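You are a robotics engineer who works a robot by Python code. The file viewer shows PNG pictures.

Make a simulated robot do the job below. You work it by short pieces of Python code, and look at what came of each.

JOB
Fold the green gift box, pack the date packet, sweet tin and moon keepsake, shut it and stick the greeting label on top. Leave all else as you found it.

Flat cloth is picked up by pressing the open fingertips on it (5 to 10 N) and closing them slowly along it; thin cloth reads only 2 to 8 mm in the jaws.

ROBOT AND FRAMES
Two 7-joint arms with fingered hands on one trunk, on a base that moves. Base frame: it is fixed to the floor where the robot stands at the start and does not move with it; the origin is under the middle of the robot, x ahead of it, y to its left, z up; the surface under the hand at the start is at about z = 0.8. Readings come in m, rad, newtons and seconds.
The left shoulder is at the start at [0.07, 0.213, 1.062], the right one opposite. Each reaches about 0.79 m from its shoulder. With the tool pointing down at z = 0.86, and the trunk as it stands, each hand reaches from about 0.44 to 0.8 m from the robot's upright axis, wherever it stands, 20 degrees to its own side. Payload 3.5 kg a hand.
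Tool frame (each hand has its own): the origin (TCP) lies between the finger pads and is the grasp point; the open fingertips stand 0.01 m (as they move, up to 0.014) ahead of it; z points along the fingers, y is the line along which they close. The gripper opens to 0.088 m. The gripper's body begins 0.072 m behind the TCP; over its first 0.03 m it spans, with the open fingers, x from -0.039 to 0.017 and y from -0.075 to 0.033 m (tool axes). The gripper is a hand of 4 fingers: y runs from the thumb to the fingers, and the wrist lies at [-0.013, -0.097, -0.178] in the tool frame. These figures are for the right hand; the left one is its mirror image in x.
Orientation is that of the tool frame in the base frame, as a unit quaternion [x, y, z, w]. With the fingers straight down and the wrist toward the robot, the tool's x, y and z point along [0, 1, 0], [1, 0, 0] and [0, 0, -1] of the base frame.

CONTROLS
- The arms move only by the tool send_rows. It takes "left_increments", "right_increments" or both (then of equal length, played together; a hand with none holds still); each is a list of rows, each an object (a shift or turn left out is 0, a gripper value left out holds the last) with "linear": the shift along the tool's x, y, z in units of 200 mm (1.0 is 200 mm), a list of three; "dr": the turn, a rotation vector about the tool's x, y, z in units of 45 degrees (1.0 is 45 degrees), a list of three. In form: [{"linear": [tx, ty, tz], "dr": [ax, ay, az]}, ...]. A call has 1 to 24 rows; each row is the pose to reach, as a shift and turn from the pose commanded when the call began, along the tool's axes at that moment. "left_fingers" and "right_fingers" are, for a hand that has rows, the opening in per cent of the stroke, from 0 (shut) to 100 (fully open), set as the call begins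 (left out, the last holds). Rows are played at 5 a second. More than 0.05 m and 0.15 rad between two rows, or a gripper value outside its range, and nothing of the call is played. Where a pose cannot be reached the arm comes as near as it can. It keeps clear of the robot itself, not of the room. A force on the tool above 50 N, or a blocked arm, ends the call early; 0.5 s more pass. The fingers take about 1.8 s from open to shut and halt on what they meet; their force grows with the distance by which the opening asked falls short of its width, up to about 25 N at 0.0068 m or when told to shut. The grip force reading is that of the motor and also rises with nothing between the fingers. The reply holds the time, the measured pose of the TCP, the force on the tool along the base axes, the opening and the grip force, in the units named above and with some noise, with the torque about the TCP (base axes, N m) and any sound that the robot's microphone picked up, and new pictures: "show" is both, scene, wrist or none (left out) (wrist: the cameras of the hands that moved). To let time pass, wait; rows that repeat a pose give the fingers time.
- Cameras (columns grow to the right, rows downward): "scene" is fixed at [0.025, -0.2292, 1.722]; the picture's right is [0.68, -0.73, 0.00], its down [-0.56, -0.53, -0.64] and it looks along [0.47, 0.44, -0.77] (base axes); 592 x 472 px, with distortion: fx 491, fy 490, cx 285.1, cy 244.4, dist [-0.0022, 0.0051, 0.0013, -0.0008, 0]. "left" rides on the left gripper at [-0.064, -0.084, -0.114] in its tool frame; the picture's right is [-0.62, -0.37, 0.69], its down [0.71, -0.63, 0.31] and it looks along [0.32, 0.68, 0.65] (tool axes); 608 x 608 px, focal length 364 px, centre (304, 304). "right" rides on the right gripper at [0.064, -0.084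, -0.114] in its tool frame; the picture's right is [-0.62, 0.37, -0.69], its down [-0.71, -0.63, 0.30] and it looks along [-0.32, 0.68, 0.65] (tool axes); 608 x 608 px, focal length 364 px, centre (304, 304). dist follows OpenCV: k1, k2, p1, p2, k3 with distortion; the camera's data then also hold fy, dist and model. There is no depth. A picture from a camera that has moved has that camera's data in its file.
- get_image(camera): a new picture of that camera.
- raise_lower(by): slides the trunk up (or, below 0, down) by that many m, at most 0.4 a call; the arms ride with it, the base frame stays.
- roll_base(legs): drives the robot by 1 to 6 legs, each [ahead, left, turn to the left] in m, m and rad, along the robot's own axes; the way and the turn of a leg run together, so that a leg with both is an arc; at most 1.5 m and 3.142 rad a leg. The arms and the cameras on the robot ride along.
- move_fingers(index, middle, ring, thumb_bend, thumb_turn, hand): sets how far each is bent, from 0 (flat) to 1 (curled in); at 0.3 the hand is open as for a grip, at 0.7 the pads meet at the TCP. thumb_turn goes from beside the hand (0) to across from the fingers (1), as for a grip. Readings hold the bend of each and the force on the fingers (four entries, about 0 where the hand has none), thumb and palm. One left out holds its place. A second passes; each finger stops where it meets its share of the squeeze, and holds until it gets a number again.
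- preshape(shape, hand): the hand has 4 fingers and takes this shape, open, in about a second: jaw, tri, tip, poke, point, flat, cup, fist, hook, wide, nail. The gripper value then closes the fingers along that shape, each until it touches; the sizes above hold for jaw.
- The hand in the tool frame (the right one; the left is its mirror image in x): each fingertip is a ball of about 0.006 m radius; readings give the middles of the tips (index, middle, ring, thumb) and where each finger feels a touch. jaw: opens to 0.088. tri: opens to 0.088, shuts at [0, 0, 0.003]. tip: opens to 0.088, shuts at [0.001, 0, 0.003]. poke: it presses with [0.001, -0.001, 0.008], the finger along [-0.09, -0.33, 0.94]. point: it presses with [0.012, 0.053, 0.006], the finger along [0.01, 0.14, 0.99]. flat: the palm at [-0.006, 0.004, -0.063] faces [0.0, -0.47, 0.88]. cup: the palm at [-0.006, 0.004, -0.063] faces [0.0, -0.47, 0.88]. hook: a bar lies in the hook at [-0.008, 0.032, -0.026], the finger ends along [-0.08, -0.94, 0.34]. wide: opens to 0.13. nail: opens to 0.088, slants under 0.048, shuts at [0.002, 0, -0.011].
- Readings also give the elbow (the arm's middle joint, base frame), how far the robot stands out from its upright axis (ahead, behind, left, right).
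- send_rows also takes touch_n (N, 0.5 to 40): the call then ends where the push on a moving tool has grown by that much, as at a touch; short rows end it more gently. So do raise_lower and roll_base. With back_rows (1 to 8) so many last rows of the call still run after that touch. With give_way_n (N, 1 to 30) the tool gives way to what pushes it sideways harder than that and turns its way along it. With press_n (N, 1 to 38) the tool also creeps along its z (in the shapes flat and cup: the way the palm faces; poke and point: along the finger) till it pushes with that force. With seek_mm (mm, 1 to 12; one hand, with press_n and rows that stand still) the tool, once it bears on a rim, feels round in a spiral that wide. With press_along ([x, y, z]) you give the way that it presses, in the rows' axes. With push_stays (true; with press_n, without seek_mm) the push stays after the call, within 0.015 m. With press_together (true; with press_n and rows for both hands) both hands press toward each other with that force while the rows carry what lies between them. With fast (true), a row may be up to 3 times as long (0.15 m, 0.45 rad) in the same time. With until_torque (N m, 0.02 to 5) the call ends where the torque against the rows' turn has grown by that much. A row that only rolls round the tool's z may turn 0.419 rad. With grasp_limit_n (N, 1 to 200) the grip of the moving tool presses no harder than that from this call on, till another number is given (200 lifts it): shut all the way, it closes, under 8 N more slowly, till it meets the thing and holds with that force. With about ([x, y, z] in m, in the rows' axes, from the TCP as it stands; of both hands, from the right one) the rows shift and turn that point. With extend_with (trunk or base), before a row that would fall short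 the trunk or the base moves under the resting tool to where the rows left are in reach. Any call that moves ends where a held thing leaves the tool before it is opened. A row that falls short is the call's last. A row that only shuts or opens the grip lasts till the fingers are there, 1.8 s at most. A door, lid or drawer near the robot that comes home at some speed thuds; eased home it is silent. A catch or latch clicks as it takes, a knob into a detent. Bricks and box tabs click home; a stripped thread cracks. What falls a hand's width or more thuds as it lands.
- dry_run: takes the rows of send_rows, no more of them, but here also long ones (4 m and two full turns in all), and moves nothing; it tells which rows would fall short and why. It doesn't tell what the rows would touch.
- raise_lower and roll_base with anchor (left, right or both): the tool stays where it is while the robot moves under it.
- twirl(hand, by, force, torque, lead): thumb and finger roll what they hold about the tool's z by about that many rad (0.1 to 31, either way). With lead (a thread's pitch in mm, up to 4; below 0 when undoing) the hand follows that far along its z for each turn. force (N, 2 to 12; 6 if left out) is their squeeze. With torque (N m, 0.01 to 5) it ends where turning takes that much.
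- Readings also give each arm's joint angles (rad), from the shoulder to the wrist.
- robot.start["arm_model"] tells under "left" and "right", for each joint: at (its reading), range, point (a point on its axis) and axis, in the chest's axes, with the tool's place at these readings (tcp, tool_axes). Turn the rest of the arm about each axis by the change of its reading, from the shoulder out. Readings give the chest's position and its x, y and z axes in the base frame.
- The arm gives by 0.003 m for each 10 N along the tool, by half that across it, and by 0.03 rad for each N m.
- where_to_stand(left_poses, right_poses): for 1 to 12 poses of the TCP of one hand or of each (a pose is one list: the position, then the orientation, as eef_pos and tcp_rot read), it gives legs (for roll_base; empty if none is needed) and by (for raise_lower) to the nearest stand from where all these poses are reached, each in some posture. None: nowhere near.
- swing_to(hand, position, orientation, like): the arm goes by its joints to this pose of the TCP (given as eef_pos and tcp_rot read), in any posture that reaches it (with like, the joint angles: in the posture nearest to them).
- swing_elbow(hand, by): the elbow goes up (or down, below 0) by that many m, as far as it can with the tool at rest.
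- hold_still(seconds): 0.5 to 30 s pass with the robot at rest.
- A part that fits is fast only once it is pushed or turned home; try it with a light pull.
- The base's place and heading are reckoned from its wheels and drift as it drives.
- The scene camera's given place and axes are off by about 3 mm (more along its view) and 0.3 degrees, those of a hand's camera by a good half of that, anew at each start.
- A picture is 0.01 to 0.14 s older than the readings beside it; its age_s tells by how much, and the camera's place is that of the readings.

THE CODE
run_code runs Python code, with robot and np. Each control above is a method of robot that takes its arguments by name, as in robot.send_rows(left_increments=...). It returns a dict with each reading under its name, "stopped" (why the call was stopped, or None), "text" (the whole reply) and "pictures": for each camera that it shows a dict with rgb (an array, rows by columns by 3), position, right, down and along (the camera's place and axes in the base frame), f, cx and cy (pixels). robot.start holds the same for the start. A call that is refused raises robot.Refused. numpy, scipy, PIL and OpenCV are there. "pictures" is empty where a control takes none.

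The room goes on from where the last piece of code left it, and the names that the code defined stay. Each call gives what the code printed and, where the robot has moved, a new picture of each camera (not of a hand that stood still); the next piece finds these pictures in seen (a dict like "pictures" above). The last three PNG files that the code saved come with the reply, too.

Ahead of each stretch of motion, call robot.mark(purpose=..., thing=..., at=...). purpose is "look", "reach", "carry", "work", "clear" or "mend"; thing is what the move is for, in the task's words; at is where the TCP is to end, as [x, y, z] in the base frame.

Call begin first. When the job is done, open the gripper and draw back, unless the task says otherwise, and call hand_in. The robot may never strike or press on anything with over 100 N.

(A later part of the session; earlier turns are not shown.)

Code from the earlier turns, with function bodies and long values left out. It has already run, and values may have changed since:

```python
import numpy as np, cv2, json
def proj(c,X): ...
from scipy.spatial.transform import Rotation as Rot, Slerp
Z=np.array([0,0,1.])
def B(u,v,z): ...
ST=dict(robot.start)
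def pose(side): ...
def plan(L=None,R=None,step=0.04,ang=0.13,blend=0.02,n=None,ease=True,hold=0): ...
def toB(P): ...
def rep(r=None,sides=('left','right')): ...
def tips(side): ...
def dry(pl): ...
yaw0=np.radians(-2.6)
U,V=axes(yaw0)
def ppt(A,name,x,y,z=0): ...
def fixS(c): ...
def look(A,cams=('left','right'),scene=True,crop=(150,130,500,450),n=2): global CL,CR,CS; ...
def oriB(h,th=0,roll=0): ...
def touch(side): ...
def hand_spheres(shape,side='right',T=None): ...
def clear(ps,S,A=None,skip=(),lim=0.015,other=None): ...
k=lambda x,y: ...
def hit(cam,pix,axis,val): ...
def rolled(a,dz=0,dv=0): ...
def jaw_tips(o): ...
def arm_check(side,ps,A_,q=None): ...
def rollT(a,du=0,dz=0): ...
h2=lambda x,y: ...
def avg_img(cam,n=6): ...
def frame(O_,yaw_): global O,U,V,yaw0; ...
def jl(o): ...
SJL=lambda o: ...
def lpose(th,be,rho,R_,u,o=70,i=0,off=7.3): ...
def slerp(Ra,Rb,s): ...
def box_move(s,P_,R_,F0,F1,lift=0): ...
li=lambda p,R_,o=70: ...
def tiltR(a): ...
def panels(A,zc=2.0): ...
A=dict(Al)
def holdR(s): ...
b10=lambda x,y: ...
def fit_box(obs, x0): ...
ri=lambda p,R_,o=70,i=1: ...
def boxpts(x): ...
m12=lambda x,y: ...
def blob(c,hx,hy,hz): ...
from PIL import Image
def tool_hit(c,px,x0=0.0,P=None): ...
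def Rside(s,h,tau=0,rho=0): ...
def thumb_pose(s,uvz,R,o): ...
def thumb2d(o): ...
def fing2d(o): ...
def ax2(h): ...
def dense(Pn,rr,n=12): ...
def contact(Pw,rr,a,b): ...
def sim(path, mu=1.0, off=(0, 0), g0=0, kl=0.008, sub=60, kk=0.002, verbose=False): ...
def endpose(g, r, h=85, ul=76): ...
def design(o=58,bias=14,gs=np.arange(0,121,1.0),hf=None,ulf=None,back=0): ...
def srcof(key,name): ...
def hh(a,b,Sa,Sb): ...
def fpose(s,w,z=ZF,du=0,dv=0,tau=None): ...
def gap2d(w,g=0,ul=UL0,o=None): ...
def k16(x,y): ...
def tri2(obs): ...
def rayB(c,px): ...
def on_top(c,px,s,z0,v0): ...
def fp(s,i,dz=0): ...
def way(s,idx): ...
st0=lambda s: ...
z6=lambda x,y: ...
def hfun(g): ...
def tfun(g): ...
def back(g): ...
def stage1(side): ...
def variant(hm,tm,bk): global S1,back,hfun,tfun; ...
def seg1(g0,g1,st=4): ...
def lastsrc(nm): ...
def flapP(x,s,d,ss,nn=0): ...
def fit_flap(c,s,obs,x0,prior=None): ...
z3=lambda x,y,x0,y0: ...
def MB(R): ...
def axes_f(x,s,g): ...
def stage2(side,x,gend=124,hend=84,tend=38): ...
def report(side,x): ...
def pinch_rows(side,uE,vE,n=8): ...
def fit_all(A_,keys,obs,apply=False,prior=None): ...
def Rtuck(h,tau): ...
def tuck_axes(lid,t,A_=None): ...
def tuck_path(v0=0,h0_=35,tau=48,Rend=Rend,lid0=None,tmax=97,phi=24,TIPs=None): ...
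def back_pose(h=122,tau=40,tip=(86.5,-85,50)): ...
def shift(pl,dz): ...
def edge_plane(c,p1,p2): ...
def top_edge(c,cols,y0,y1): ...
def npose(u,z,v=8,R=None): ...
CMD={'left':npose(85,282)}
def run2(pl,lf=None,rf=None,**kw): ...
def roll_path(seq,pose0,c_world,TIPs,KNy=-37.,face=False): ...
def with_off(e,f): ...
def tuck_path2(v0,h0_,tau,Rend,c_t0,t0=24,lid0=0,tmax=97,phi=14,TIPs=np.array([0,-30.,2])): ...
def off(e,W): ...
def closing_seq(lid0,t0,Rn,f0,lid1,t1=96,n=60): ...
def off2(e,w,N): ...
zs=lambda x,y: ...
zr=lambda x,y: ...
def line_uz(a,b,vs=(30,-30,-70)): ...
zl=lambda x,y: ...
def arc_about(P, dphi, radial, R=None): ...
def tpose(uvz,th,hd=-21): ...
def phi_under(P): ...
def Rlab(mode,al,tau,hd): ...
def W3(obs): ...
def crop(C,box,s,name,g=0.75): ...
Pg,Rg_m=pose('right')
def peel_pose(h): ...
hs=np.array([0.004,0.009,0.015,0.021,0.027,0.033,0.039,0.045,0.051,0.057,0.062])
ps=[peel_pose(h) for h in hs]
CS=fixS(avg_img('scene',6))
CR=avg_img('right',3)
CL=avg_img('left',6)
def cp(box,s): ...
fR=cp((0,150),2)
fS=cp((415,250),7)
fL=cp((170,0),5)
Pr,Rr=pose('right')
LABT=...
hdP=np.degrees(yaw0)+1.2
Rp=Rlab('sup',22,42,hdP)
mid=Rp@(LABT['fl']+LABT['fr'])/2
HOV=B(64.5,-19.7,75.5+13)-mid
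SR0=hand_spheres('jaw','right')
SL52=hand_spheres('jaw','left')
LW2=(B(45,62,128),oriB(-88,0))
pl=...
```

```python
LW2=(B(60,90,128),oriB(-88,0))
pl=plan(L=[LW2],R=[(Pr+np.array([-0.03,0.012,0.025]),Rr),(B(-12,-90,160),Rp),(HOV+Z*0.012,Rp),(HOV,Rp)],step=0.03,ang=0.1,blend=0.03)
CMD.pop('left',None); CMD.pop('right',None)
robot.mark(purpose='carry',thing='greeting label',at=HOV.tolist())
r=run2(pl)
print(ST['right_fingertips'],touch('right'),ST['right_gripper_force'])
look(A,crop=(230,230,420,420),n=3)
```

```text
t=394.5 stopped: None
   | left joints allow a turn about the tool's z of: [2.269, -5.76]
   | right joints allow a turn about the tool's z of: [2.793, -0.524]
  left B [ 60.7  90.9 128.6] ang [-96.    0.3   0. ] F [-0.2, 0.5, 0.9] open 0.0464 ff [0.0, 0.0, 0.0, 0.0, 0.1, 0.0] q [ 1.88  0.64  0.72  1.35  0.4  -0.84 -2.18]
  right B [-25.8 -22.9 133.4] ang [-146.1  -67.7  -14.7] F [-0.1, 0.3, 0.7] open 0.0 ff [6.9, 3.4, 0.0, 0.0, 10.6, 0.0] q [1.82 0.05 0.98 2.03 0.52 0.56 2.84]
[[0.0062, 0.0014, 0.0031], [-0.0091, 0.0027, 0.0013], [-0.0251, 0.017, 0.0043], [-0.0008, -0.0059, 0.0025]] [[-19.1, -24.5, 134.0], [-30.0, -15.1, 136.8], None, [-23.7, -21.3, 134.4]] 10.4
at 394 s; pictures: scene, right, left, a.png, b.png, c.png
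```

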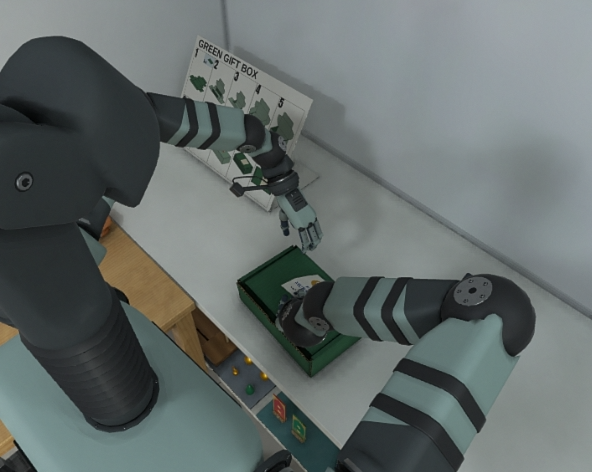

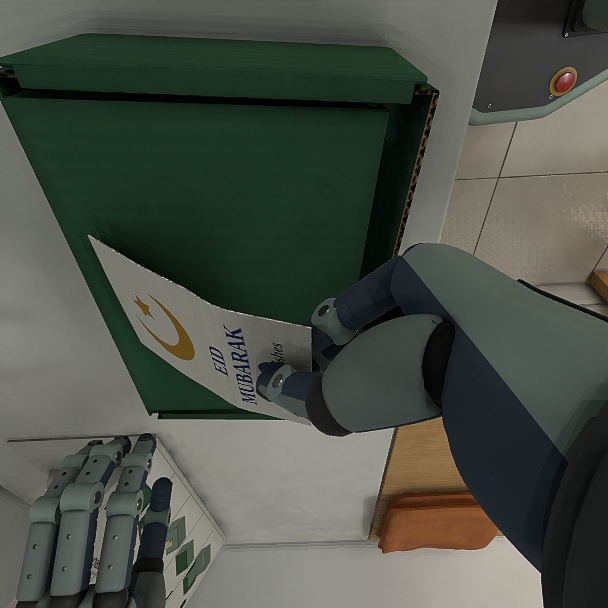

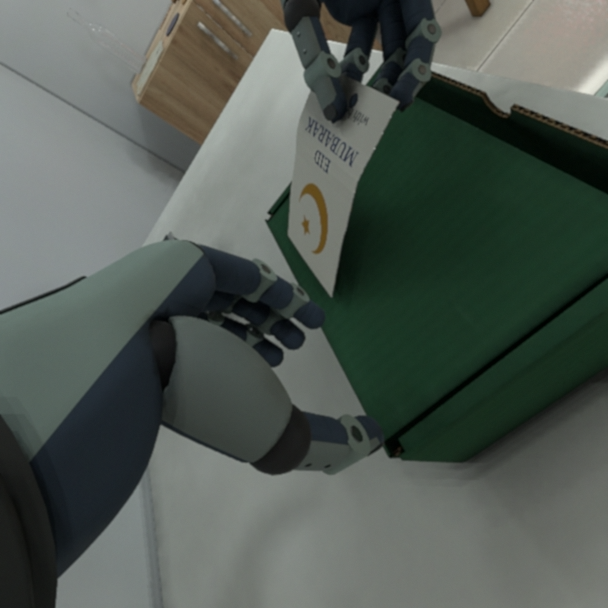

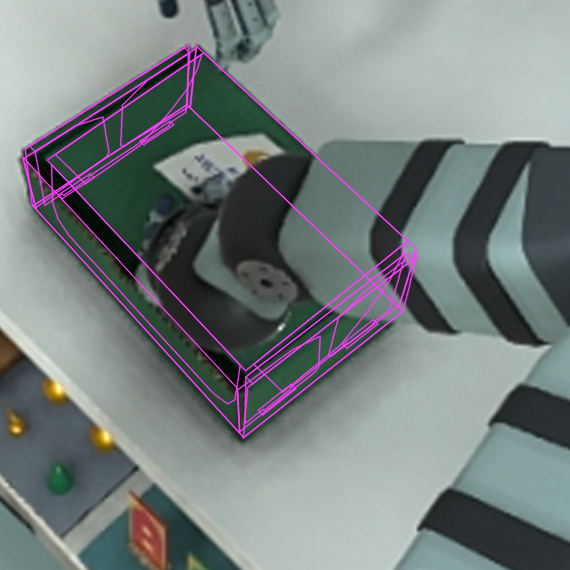

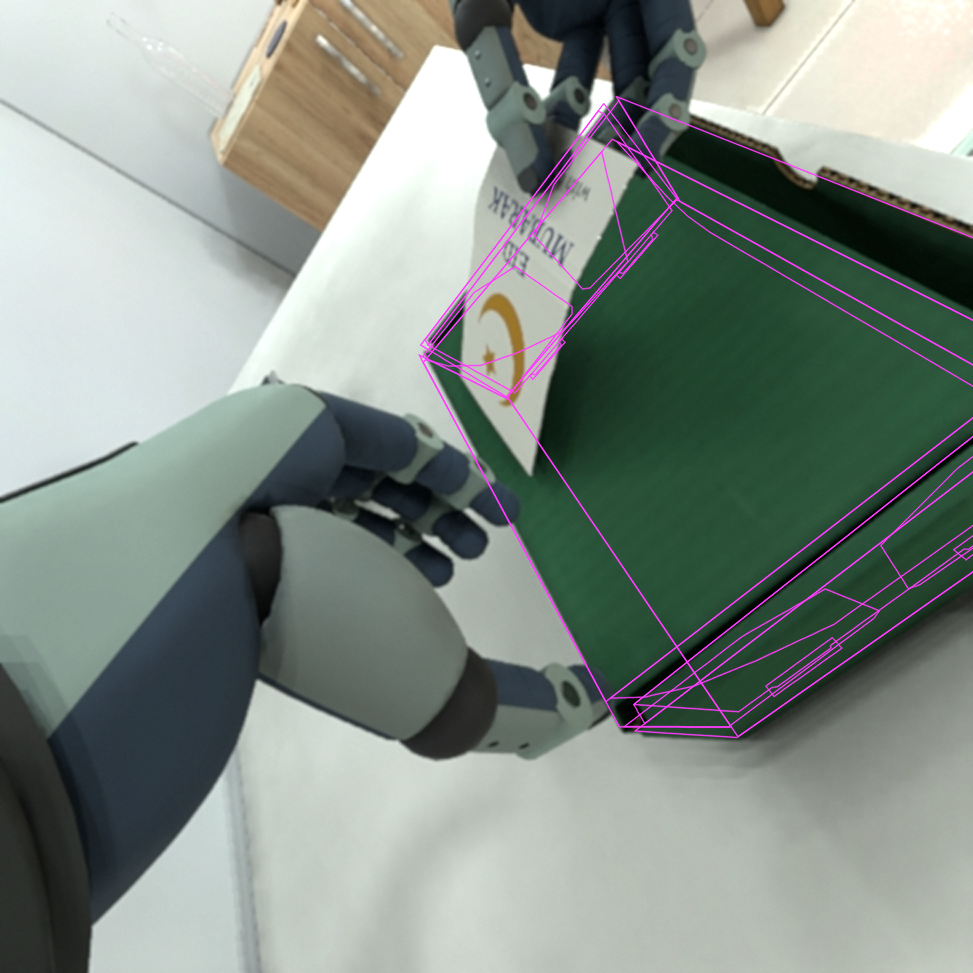

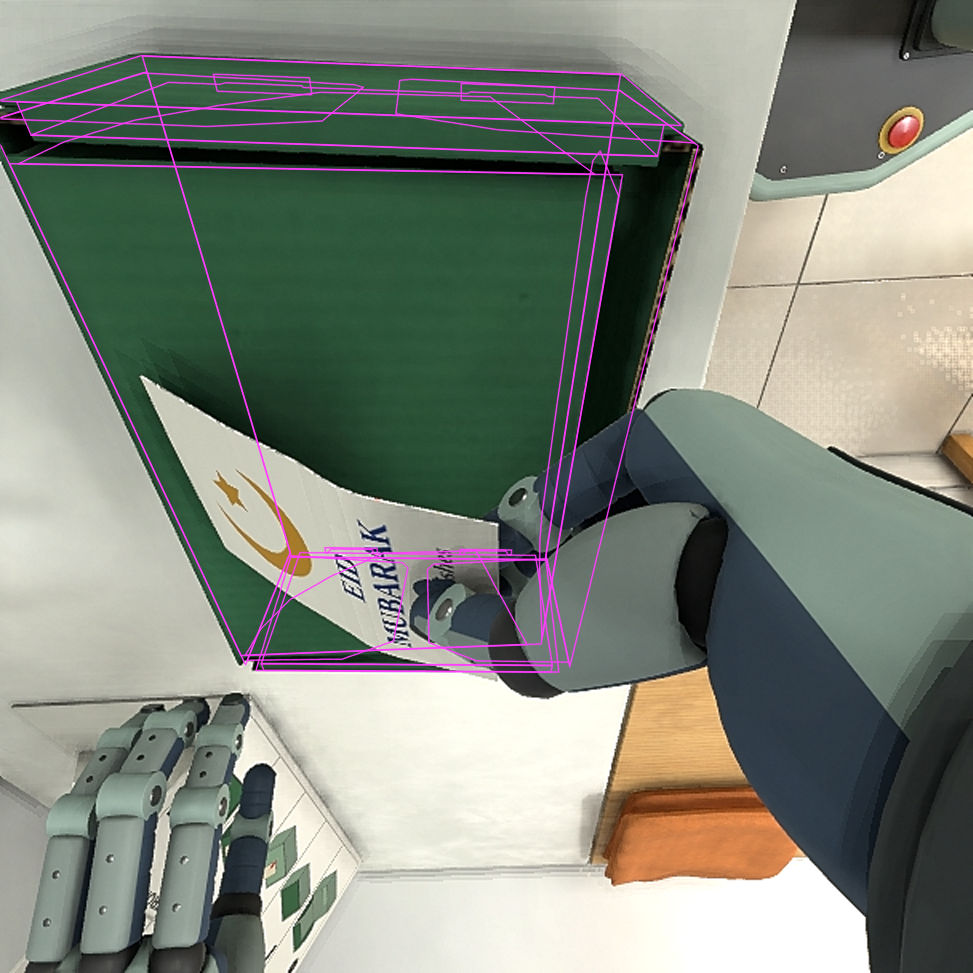

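```python
fS=cp((230,230),3)
fl=tri2([(CL,k(531,476)),(CR,k(225,547)),(CS,fS(262,134))]); fr=tri2([(CL,k(461,377)),(CR,k(141,376))]); nl=tri2([(CL,k(638,166)),(CR,k(497,680)),(CS,fS(153,167))])
print(fl,fr,nl,sep='\n')
print(tri2([(CL,k(531,476)),(CR,k(225,547))]),tri2([(CL,k(638,166)),(CR,k(497,680))]))
print('lid front right',hit(CR,k(622,175),2,68),hit(CR,k(622,175),2,70), ppt(A,'lid',(0,0)) if False else '')
PN=panels(A); M,poly=PN['lid']; print(np.round([(M@np.r_[p,[0]*(3-len(p)),1])[:3] for p in poly],1))
crop(CR,(40,200,340,450),4,'a.png'); crop(CL,(250,50,450,320),4,'b.png')
```

```text
(array([59.9, 19.8, 81.2]), [1.9, 1.9, 0.4])
(array([ 61.8, -55.4,  84.7]), [1.7, 1.7])
(array([-39.6,  18.9, 134.1]), [1.1, 1.9, 1.5])
(array([59.8, 20.2, 81.3]), [1.9, 1.9]) (array([-39.2,  21.1, 134.8]), [0.9, 0.9])
lid front right [ -65.5 -105.9   68. ] [ -65.  -106.4   70. ] 
[[  79.3 -106.    74.3]
 [ -65.5 -106.    66.8]
 [ -65.5  106.    66.8]
 [  79.3  106.    74.3]]
at 394 s; pictures: a.png, b.png
```

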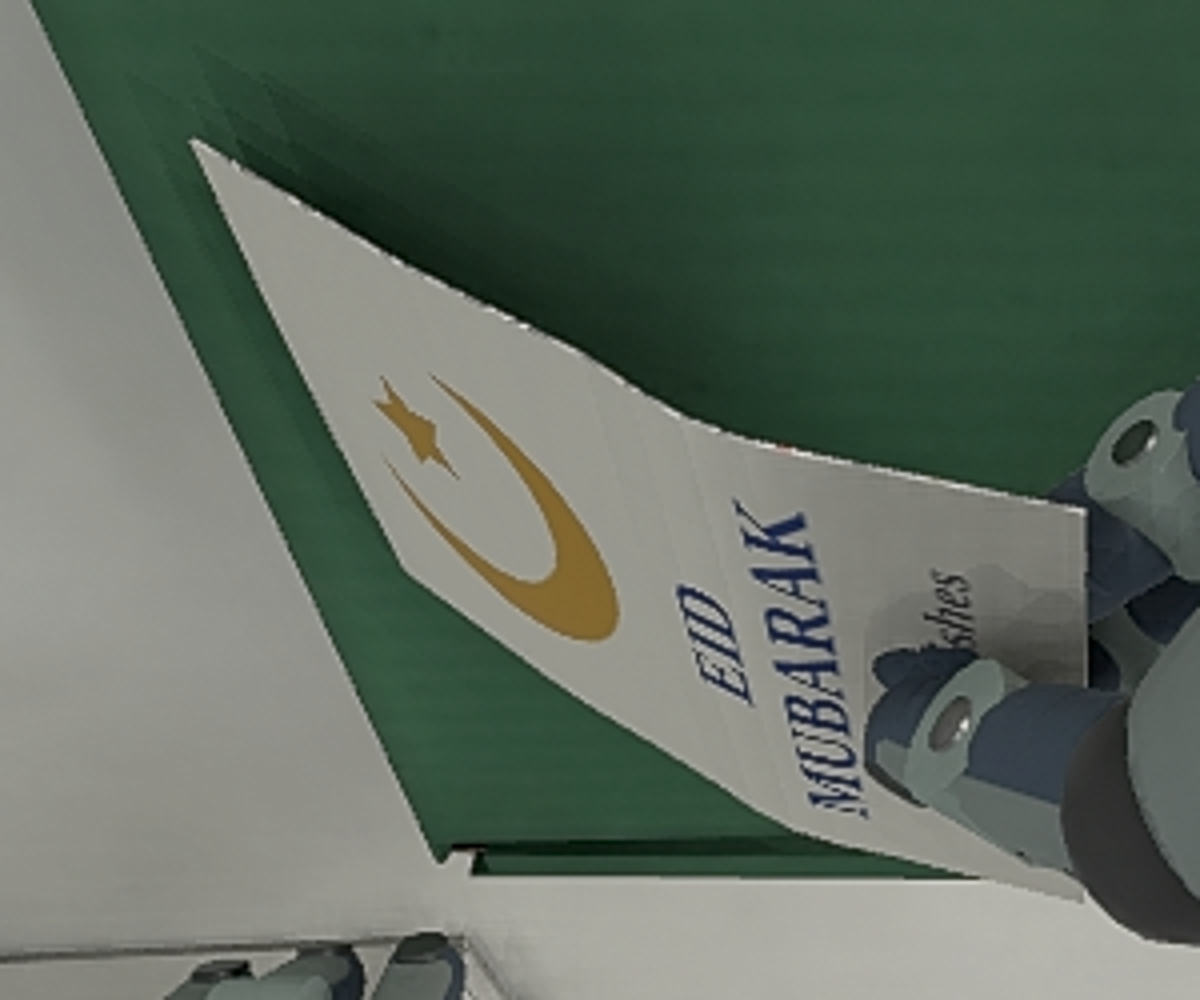

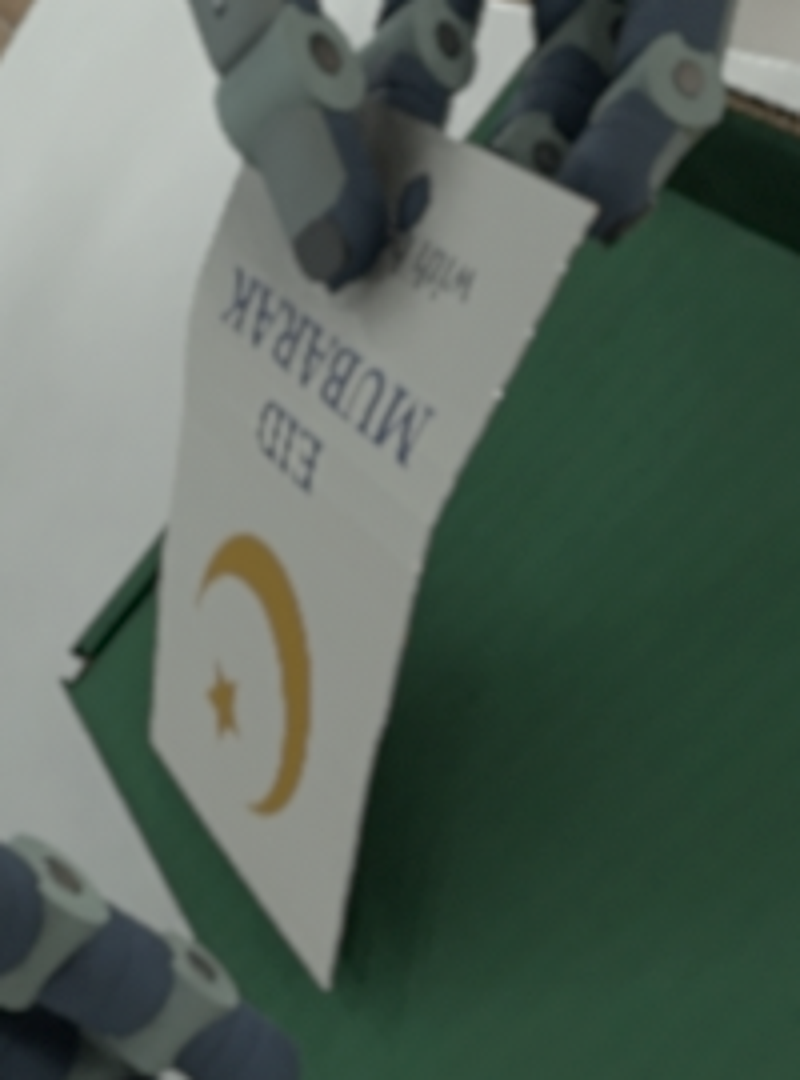

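```python
Pr,Rr=pose('right'); b0=toB(Pr); CMD.pop('right',None); CMD.pop('left',None)
Rp2=Rot.from_euler('z',-0.7,degrees=True).as_matrix()@Rr
w1=(B(b0[0]+3.7,b0[1]-0.9,b0[2]-4),Rp2); w2=(B(b0[0]+3.7,b0[1]-0.9,b0[2]-8.5),Rp2)
w3=(B(b0[0]+0.2,b0[1]-0.9,118),Rp2); w4=(B(-29.3,b0[1]-0.9,111),Rp2)
psR=[(0.5*(Pr+w1[0]),Rr),w1,(0.5*(w1[0]+w2[0]),Rp2),w2,(0.5*(w2[0]+w3[0]),Rp2),w3,(0.5*(w3[0]+w4[0]),Rp2),w4]
LH=(B(52,-19.7,108),oriB(-90,0))
psL=plan(L=[(B(56,10,124),oriB(-90,0)),LH],n=8,blend=0.02)['left']
print(clear(psR,SR0,A,other=(SL52,psL),lim=0.03,skip=[n for n in panels(A) if n not in ('lid','f','sr','tr')]))
print([np.round(toB(p[0])).tolist() for p in psL])
robot.mark(purpose='carry',thing='greeting label',at=w4[0].tolist())
r=run2({'left':psL,'right':psR})
print(ST['right_fingertips'],touch('right'),ST['right_gripper_force'])
CS=fixS(avg_img('scene',4)); CR=avg_img('right',3); CL=avg_img('left',4)
TGT=[(64.6,18.8),(64.6,-58.2),(-50.8,-58.2),(-50.8,18.8)]
def lidz(u): return 75.6-(79.3-u)*np.tan(np.radians(2.7))
def ovl(C,box,s,name,g=0.75):
    from PIL import ImageDraw
    a=np.clip(C['rgb']/255.,0,1)**g*255
    im=Image.fromarray(a.astype(np.uint8)).crop(box).resize((int((box[2]-box[0])*s),int((box[3]-box[1])*s)),Image.BICUBIC); d=ImageDraw.Draw(im)
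    q=[(np.array(proj(C,B(u_,v_,lidz(u_))))+0.5-np.array(box[:2]))*s for u_,v_ in TGT]
    d.line([tuple(p) for p in q+q[:1]],fill=(255,0,255),width=1); im.save(name)
ovl(CR,(0,150,400,480),3,'a.png'); ovl(CL,(200,60,608,480),2.5,'b.png'); ovl(CS,(230,230,390,390),6,'c.png')
```

```text
{'fingers/f': (12, 7), 'fingers/lid': (19, 7), 'body/f': (21, 7)}
[[60.0, 82.0, 128.0], [59.0, 66.0, 127.0], [58.0, 49.0, 126.0], [57.0, 33.0, 125.0], [56.0, 17.0, 123.0], [55.0, 1.0, 119.0], [53.0, -13.0, 111.0], [52.0, -20.0, 108.0]]
t=397.1 stopped: None
   | left joints allow a turn about the tool's z of: [1.92, -2.094]
   | right joints allow a turn about the tool's z of: [2.793, -0.524]
  left B [ 52.  -20.4 108.5] ang [-97.2   0.2   0.1] F [0.8, 0.1, -0.1] open 0.0464 ff [0.0, 0.0, 0.0, 0.0, 0.0, 0.0] q [ 1.79  0.5   0.87  1.48  0.4  -0.61 -2.04]
  right B [-25.7 -23.6 111.6] ang [-147.   -67.9  -14.8] F [-0.2, 0.8, 0.5] open 0.0 ff [6.9, 3.4, 0.0, 0.1, 10.5, 0.0] q [1.75 0.03 0.93 2.   0.48 0.62 2.8 ]
[[0.0062, 0.0014, 0.0031], [-0.0091, 0.0027, 0.0013], [-0.0251, 0.017, 0.0043], [-0.0008, -0.0059, 0.0025]] [[-20.0, -25.4, 111.4], [-29.0, -15.3, 114.8], None, [-23.9, -22.1, 112.7]] 9.6
at 397 s; pictures: scene, right, left, a.png, b.png, c.png
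```

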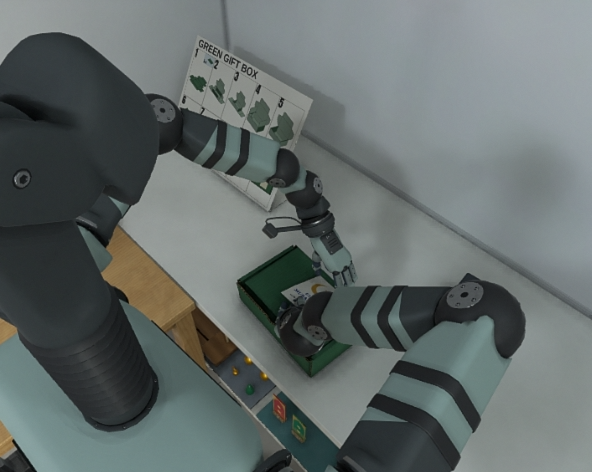

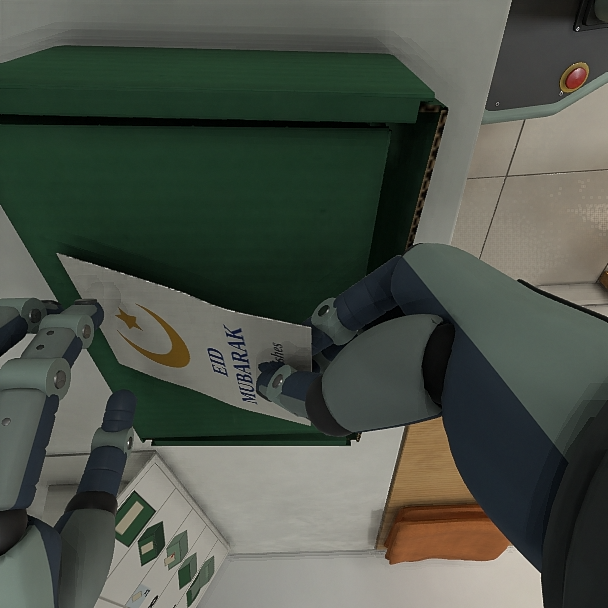

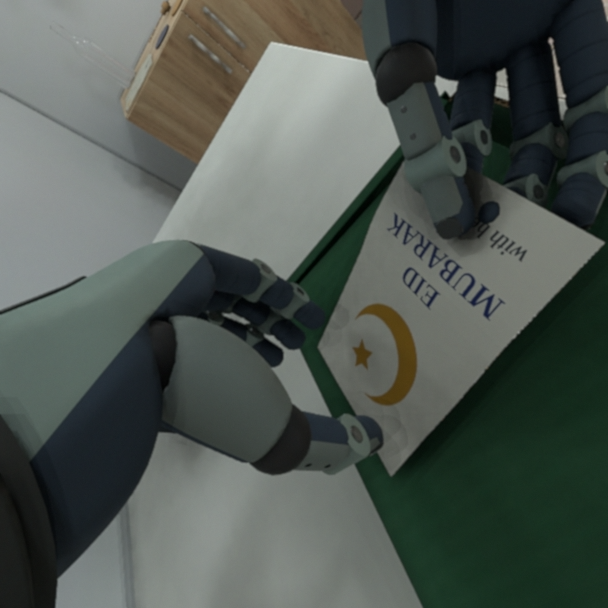

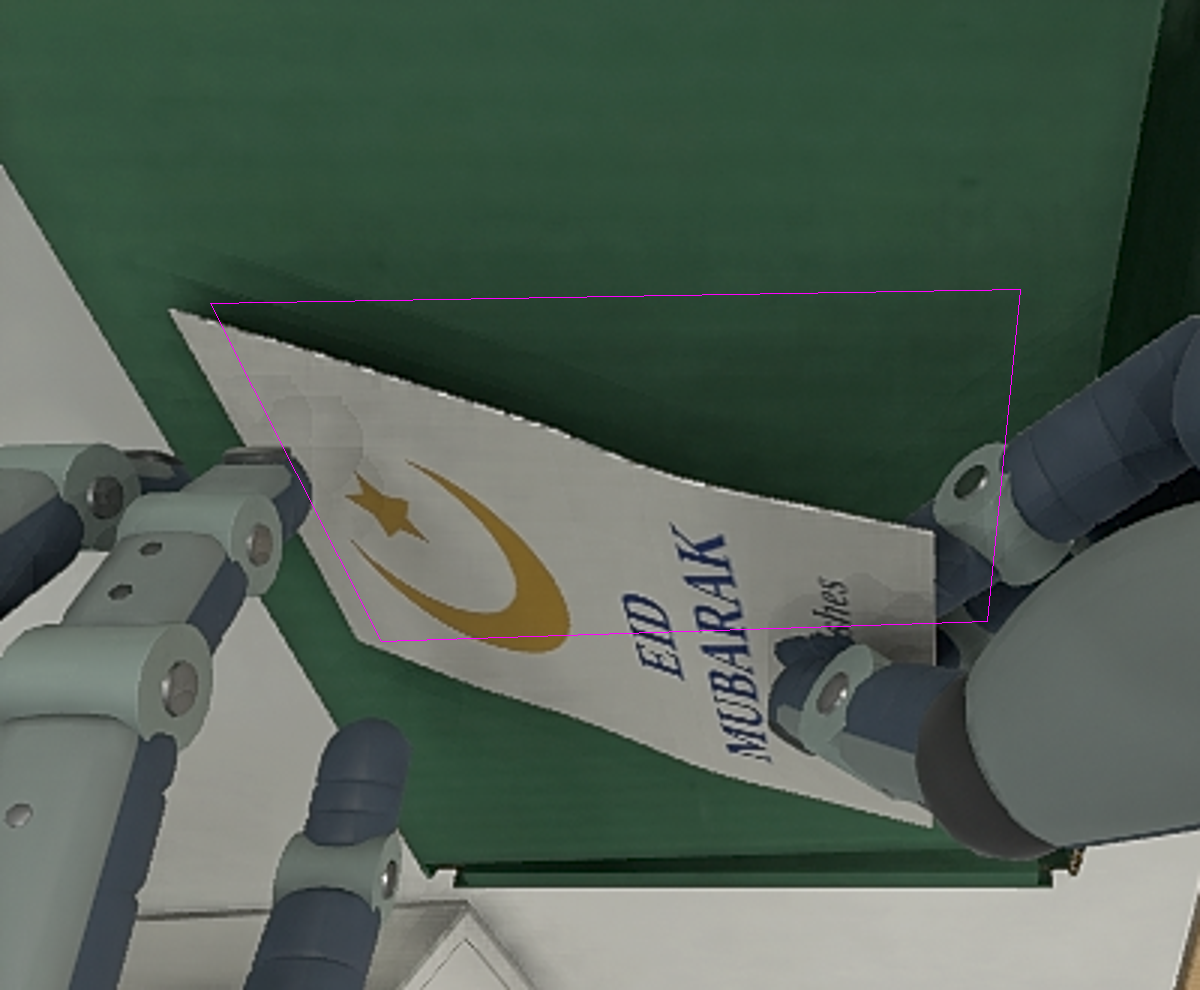

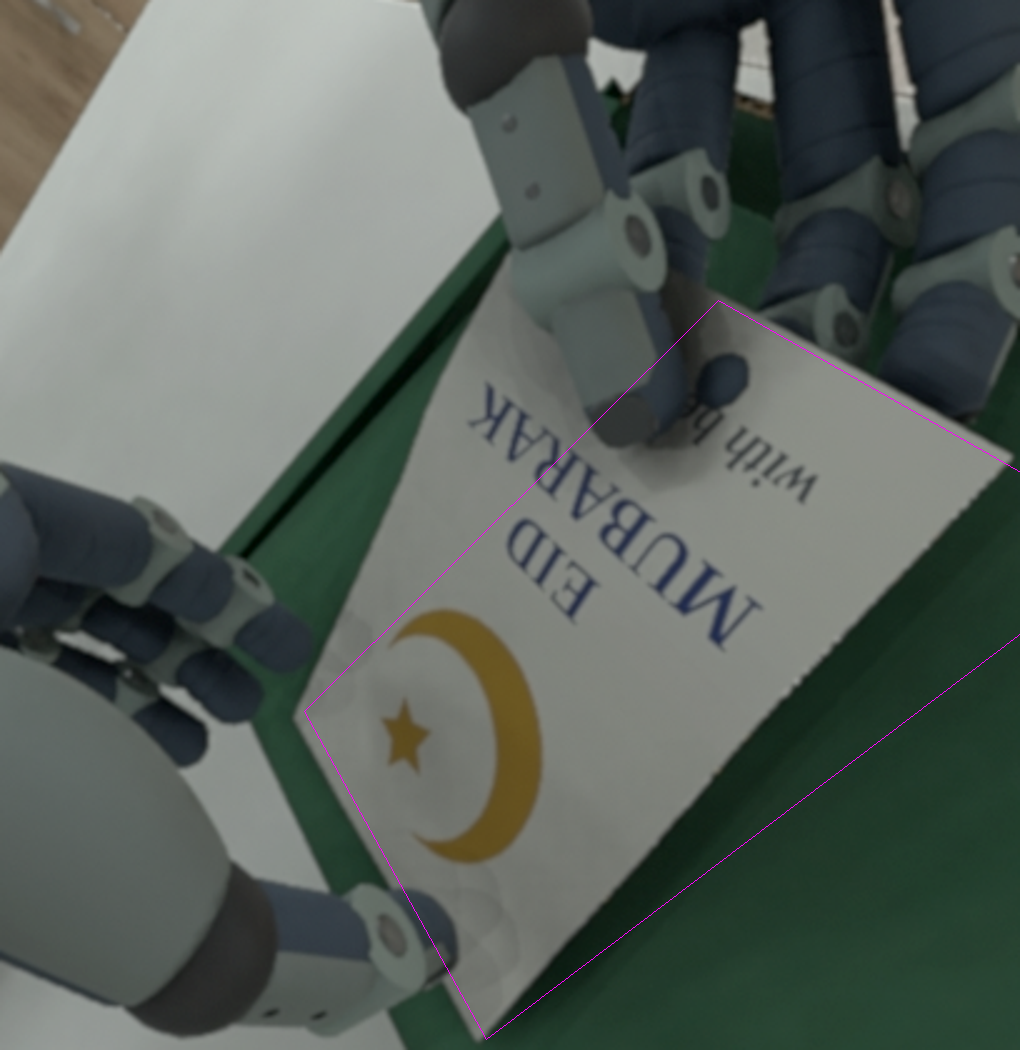

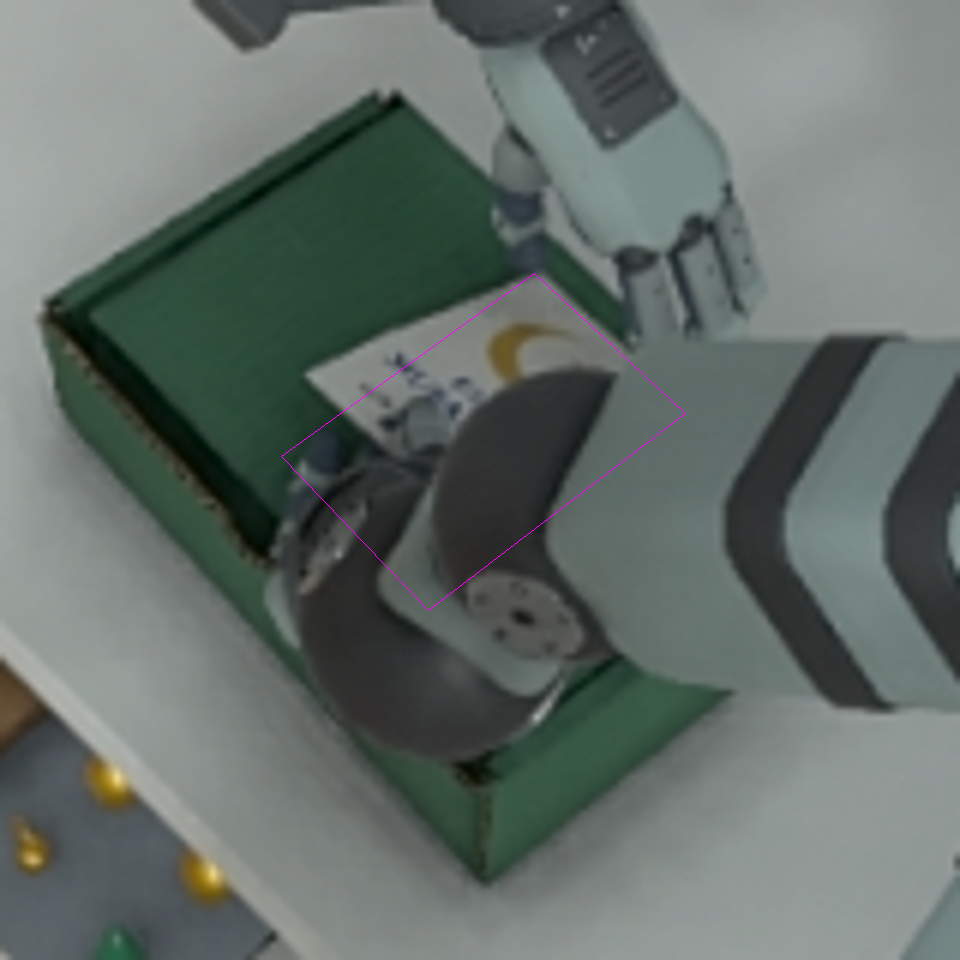

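```python
fR=cp((0,150),3); fL=cp((200,60),2.5); fS=cp((230,230),6)
print('fr',tri2([(CR,fR(168,309)),(CL,fL(293,718))]),hit(CR,fR(168,309),2,75.5),hit(CL,fL(293,718),2,75.5))
print('fl',tri2([(CR,fR(358,637)),(CL,fL(479,1042)),(CS,fS(535,272))]),hit(CR,fR(358,637),2,75.5),hit(CL,fL(479,1042),2,75.5),hit(CS,fS(535,272),2,75.5))
print('nl',tri2([(CR,fR(933,828)),(CL,fL(1013,457)),(CS,fS(304,373))]))
print('hinge R',hit(CR,fR(0,165),2,75.5),hit(CR,fR(175,455),2,75.5),hit(CR,fR(335,722),2,75.5),hit(CR,fR(428,878),2,75.5))
print('hinge L',hit(CL,fL(250,720),2,75.5),hit(CL,fL(330,890),2,75.5),hit(CL,fL(405,1047),2,75.5))
print('front R',hit(CR,fR(1160,5),2,69),hit(CR,fR(1100,370),2,69))
```

```text
fr (array([ 68.3, -58.5,  76.4]), [1.1, 1.1]) [ 70.5 -57.5  75.5] [ 67.5 -58.5  75.5]
fl (array([66.8, 18.4, 74.5]), [2.0, 0.5, 1.7]) [68.1 16.9 75.5] [65.7 18.6 75.5] [64.7 18.7 75.5]
nl (array([-40.4,  18. , 112.9]), [1.3, 0.3, 1.1])
hinge R [ 81.9 -79.6  75.5] [ 81.8 -29.4  75.5] [82.  44.9 75.5] [ 82.3 112.5  75.5]
hinge L [ 77.9 -67.6  75.5] [ 78.8 -20.8  75.5] [79.2 11.7 75.5]
front R [-64.5 -99.2  69. ] [-64.6 -42.9  69. ]
at 397 s; pictures: none, as the robot has not moved
```

```python
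Pc,Rc=CMD['right']
PR2=Pc-U*0.0028
psR=[(Pc-U*0.0012,Rc),(Pc-U*0.0024,Rc)]+[(PR2,Rc)]*7
RL=oriB(-90,0)
psL=[(B(51,-19.7,z_),RL) for z_ in (103,98,93.5,90,87,84.5,82.5,80.5,78.5)]
robot.mark(purpose='work',thing='greeting label',at=B(51,-19.7,83).tolist())
r=run2({'left':psL,'right':psR},touch_n=4)
print(touch('left'),touch('right'),np.round([toB(t) for t in tips('left')],1))
CS=fixS(avg_img('scene',4)); CR=avg_img('right',3); CL=avg_img('left',4)
ovl(CR,(0,150,400,480),3,'a.png'); ovl(CL,(200,60,608,480),2.5,'b.png')
```

```text
t=399.2 stopped: stopped in row 8 (left hand): the force on the tool changed by as much as was asked; the commanded pose now lies on the row's line, as far along as the tool got
   | left joints allow a turn about the tool's z of: [2.094, -2.094]
   | right joints allow a turn about the tool's z of: [2.793, -0.524]
   | stopped in row 8 (left hand): the force on the tool changed by as much as was asked; the commanded pose now lies on the row's line, as far along as the tool got
  left B [ 50.9 -20.9  86.8] ang [-97.5   0.2   0. ] F [-1.1, 0.0, 1.9] open 0.0458 ff [0.5, 0.8, 0.0, 0.0, 0.0, 0.0] q [ 1.74  0.49  0.85  1.45  0.36 -0.6  -2.05]
  right B [-29.9 -22.8 112.1] ang [-146.9  -67.9  -14.7] F [0.9, 0.3, 0.7] open 0.0 ff [7.2, 3.0, 0.0, 0.1, 9.6, 0.0] q [1.75 0.03 0.94 2.   0.48 0.63 2.81]
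[[43.7, -51.4, 76.4], [57.2, -48.8, 77.3], None, None] [[-23.9, -24.7, 112.4], [-33.7, -15.6, 115.3], None, [-27.6, -20.9, 113.3]] [[ 45.7 -50.1  83.3]
 [ 60.2 -49.8  82.5]
 [ 73.6 -49.5  86.5]
 [ 50.9   9.5  83.8]]
at 399 s; pictures: scene, left, a.png, b.png
```

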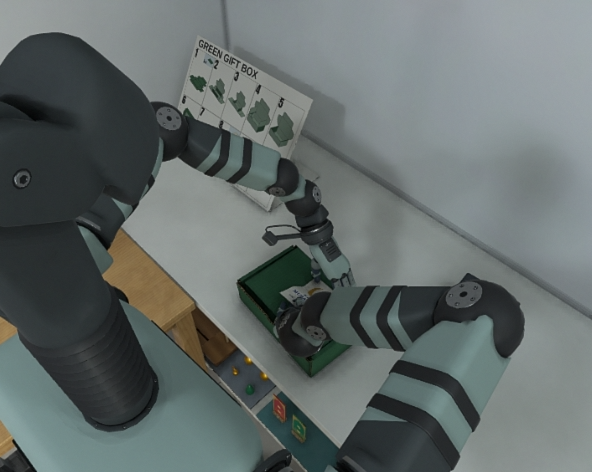

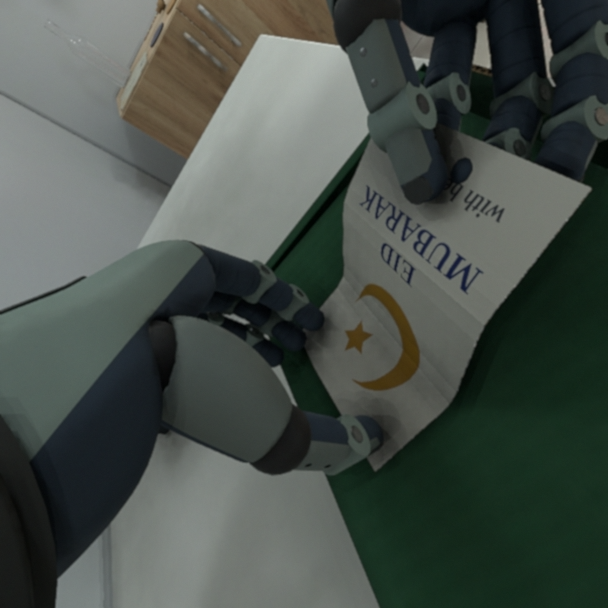

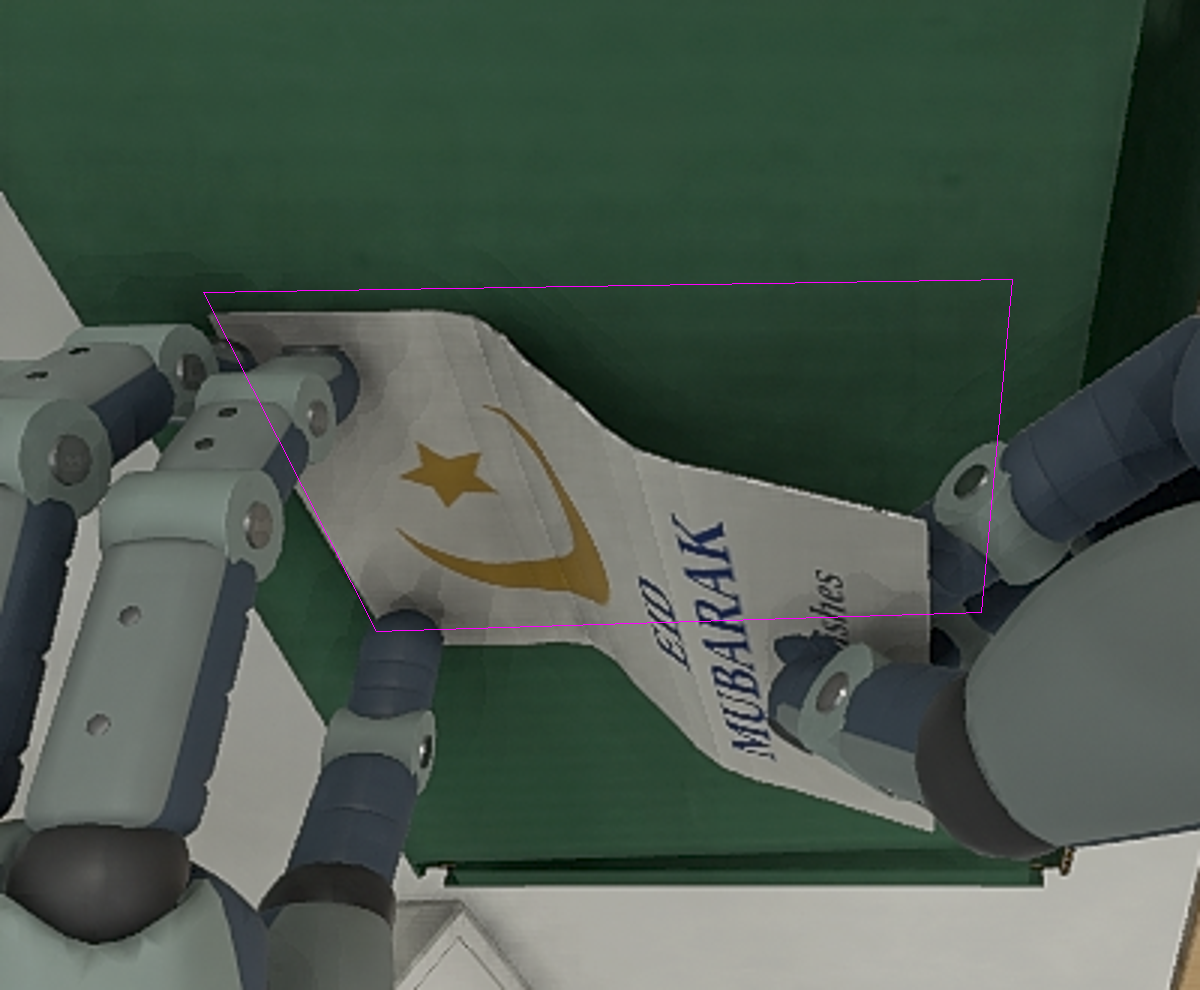

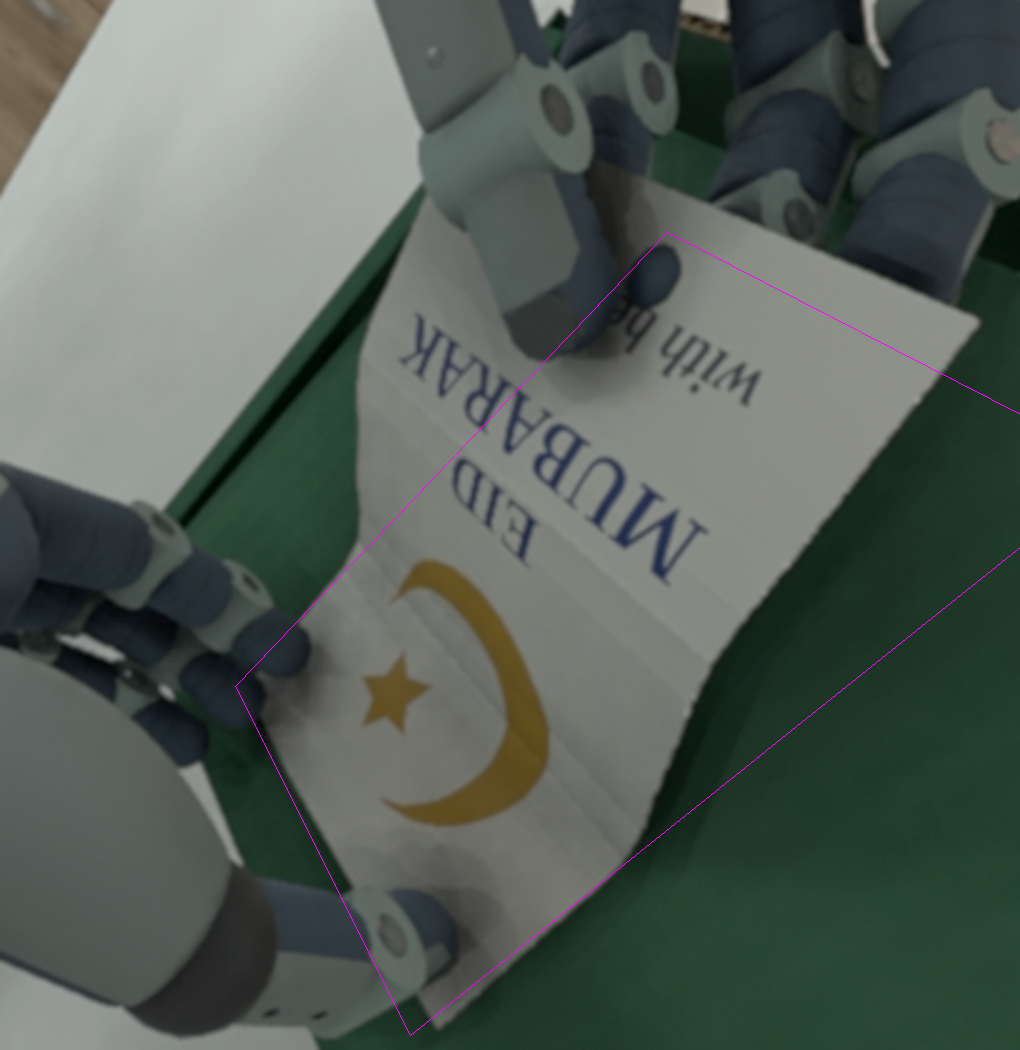

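```python
Pr,Rr=pose('right'); b0=toB(Pr); CMD.pop('right',None)
psR=[(B(b0[0]+du,b0[1]+dv,b0[2]+dz),Rr) for du,dv,dz in [(0,0,0.5),(0,0,1.5),(-2,-0.5,2.5),(-8,-2,3),(-17,-5,3.5),(-28,-9,4),(-39,-14,5),(-47,-19,6)]]
S15=hand_spheres('jaw','right',jaw_tips(18))
print(clear(psR,S15,A,other=(SL52,pose('left')),lim=0.03,skip=[n for n in panels(A) if n not in ('lid','f','sr','tr')]))
print(dry({'right':psR}))
```

```text
{'body/f': (22, 0), 'fingers/f': (9, 4), 'fingers/lid': (13, 0)}
every row is in reach
right fingertips at the last pose, as now bent (base frame): [[0.376, 0.087, 0.913], [0.367, 0.099, 0.916], [0.355, 0.114, 0.908], [0.375, 0.091, 0.922]]
at 399 s; pictures: scene
```

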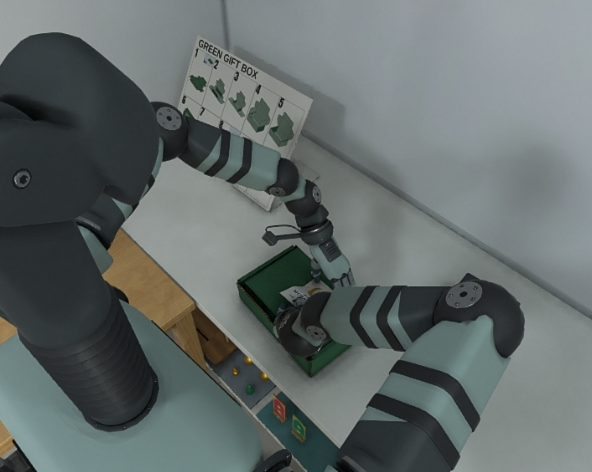

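```python
robot.mark(purpose='clear',thing='greeting label',at=psR[-1][0].tolist())
r=run2({'right':[psR[0]]+psR},rf=18)
rep(None,('left',)); print(touch('left'),touch('right'),ST['right_fingertips'])
CS=fixS(avg_img('scene',4)); CR=avg_img('right',3); CL=avg_img('left',4)
ovl(CR,(0,150,400,480),3,'a.png'); ovl(CL,(200,60,608,480),2.5,'b.png'); ovl(CS,(230,230,390,390),6,'c.png')
```

```text
t=402.5 stopped: None
   | right joints allow a turn about the tool's z of: [2.967, -0.175]
  right B [-76.  -41.6 117.5] ang [-146.9  -68.1  -14.7] F [-1.2, -0.4, -0.5] open 0.0164 ff [0.8, 0.0, 0.0, 0.0, 0.0, 0.1] q [ 1.76 -0.    0.96  2.18  0.59  0.77  2.97]
  left B [ 51.3 -20.6  87.1] ang [-97.3  -0.4   0.1] F [-0.1, -0.5, -0.2] open 0.0458 ff [0.0, 0.1, 0.0, 0.0, 0.1, 0.1] q [ 1.74  0.48  0.84  1.44  0.37 -0.6  -2.05]
[[44.1, -51.0, 76.4], [57.6, -48.4, 77.3], None, None] [[-72.5, -44.6, 106.3], None, None, None] [[0.0058, 0.0141, 0.0024], [-0.0094, 0.0148, 0.0036], [-0.0237, 0.0142, -0.0002], [-0.0003, -0.0138, 0.0017]]
at 403 s; pictures: scene, right, a.png, b.png, c.png
```

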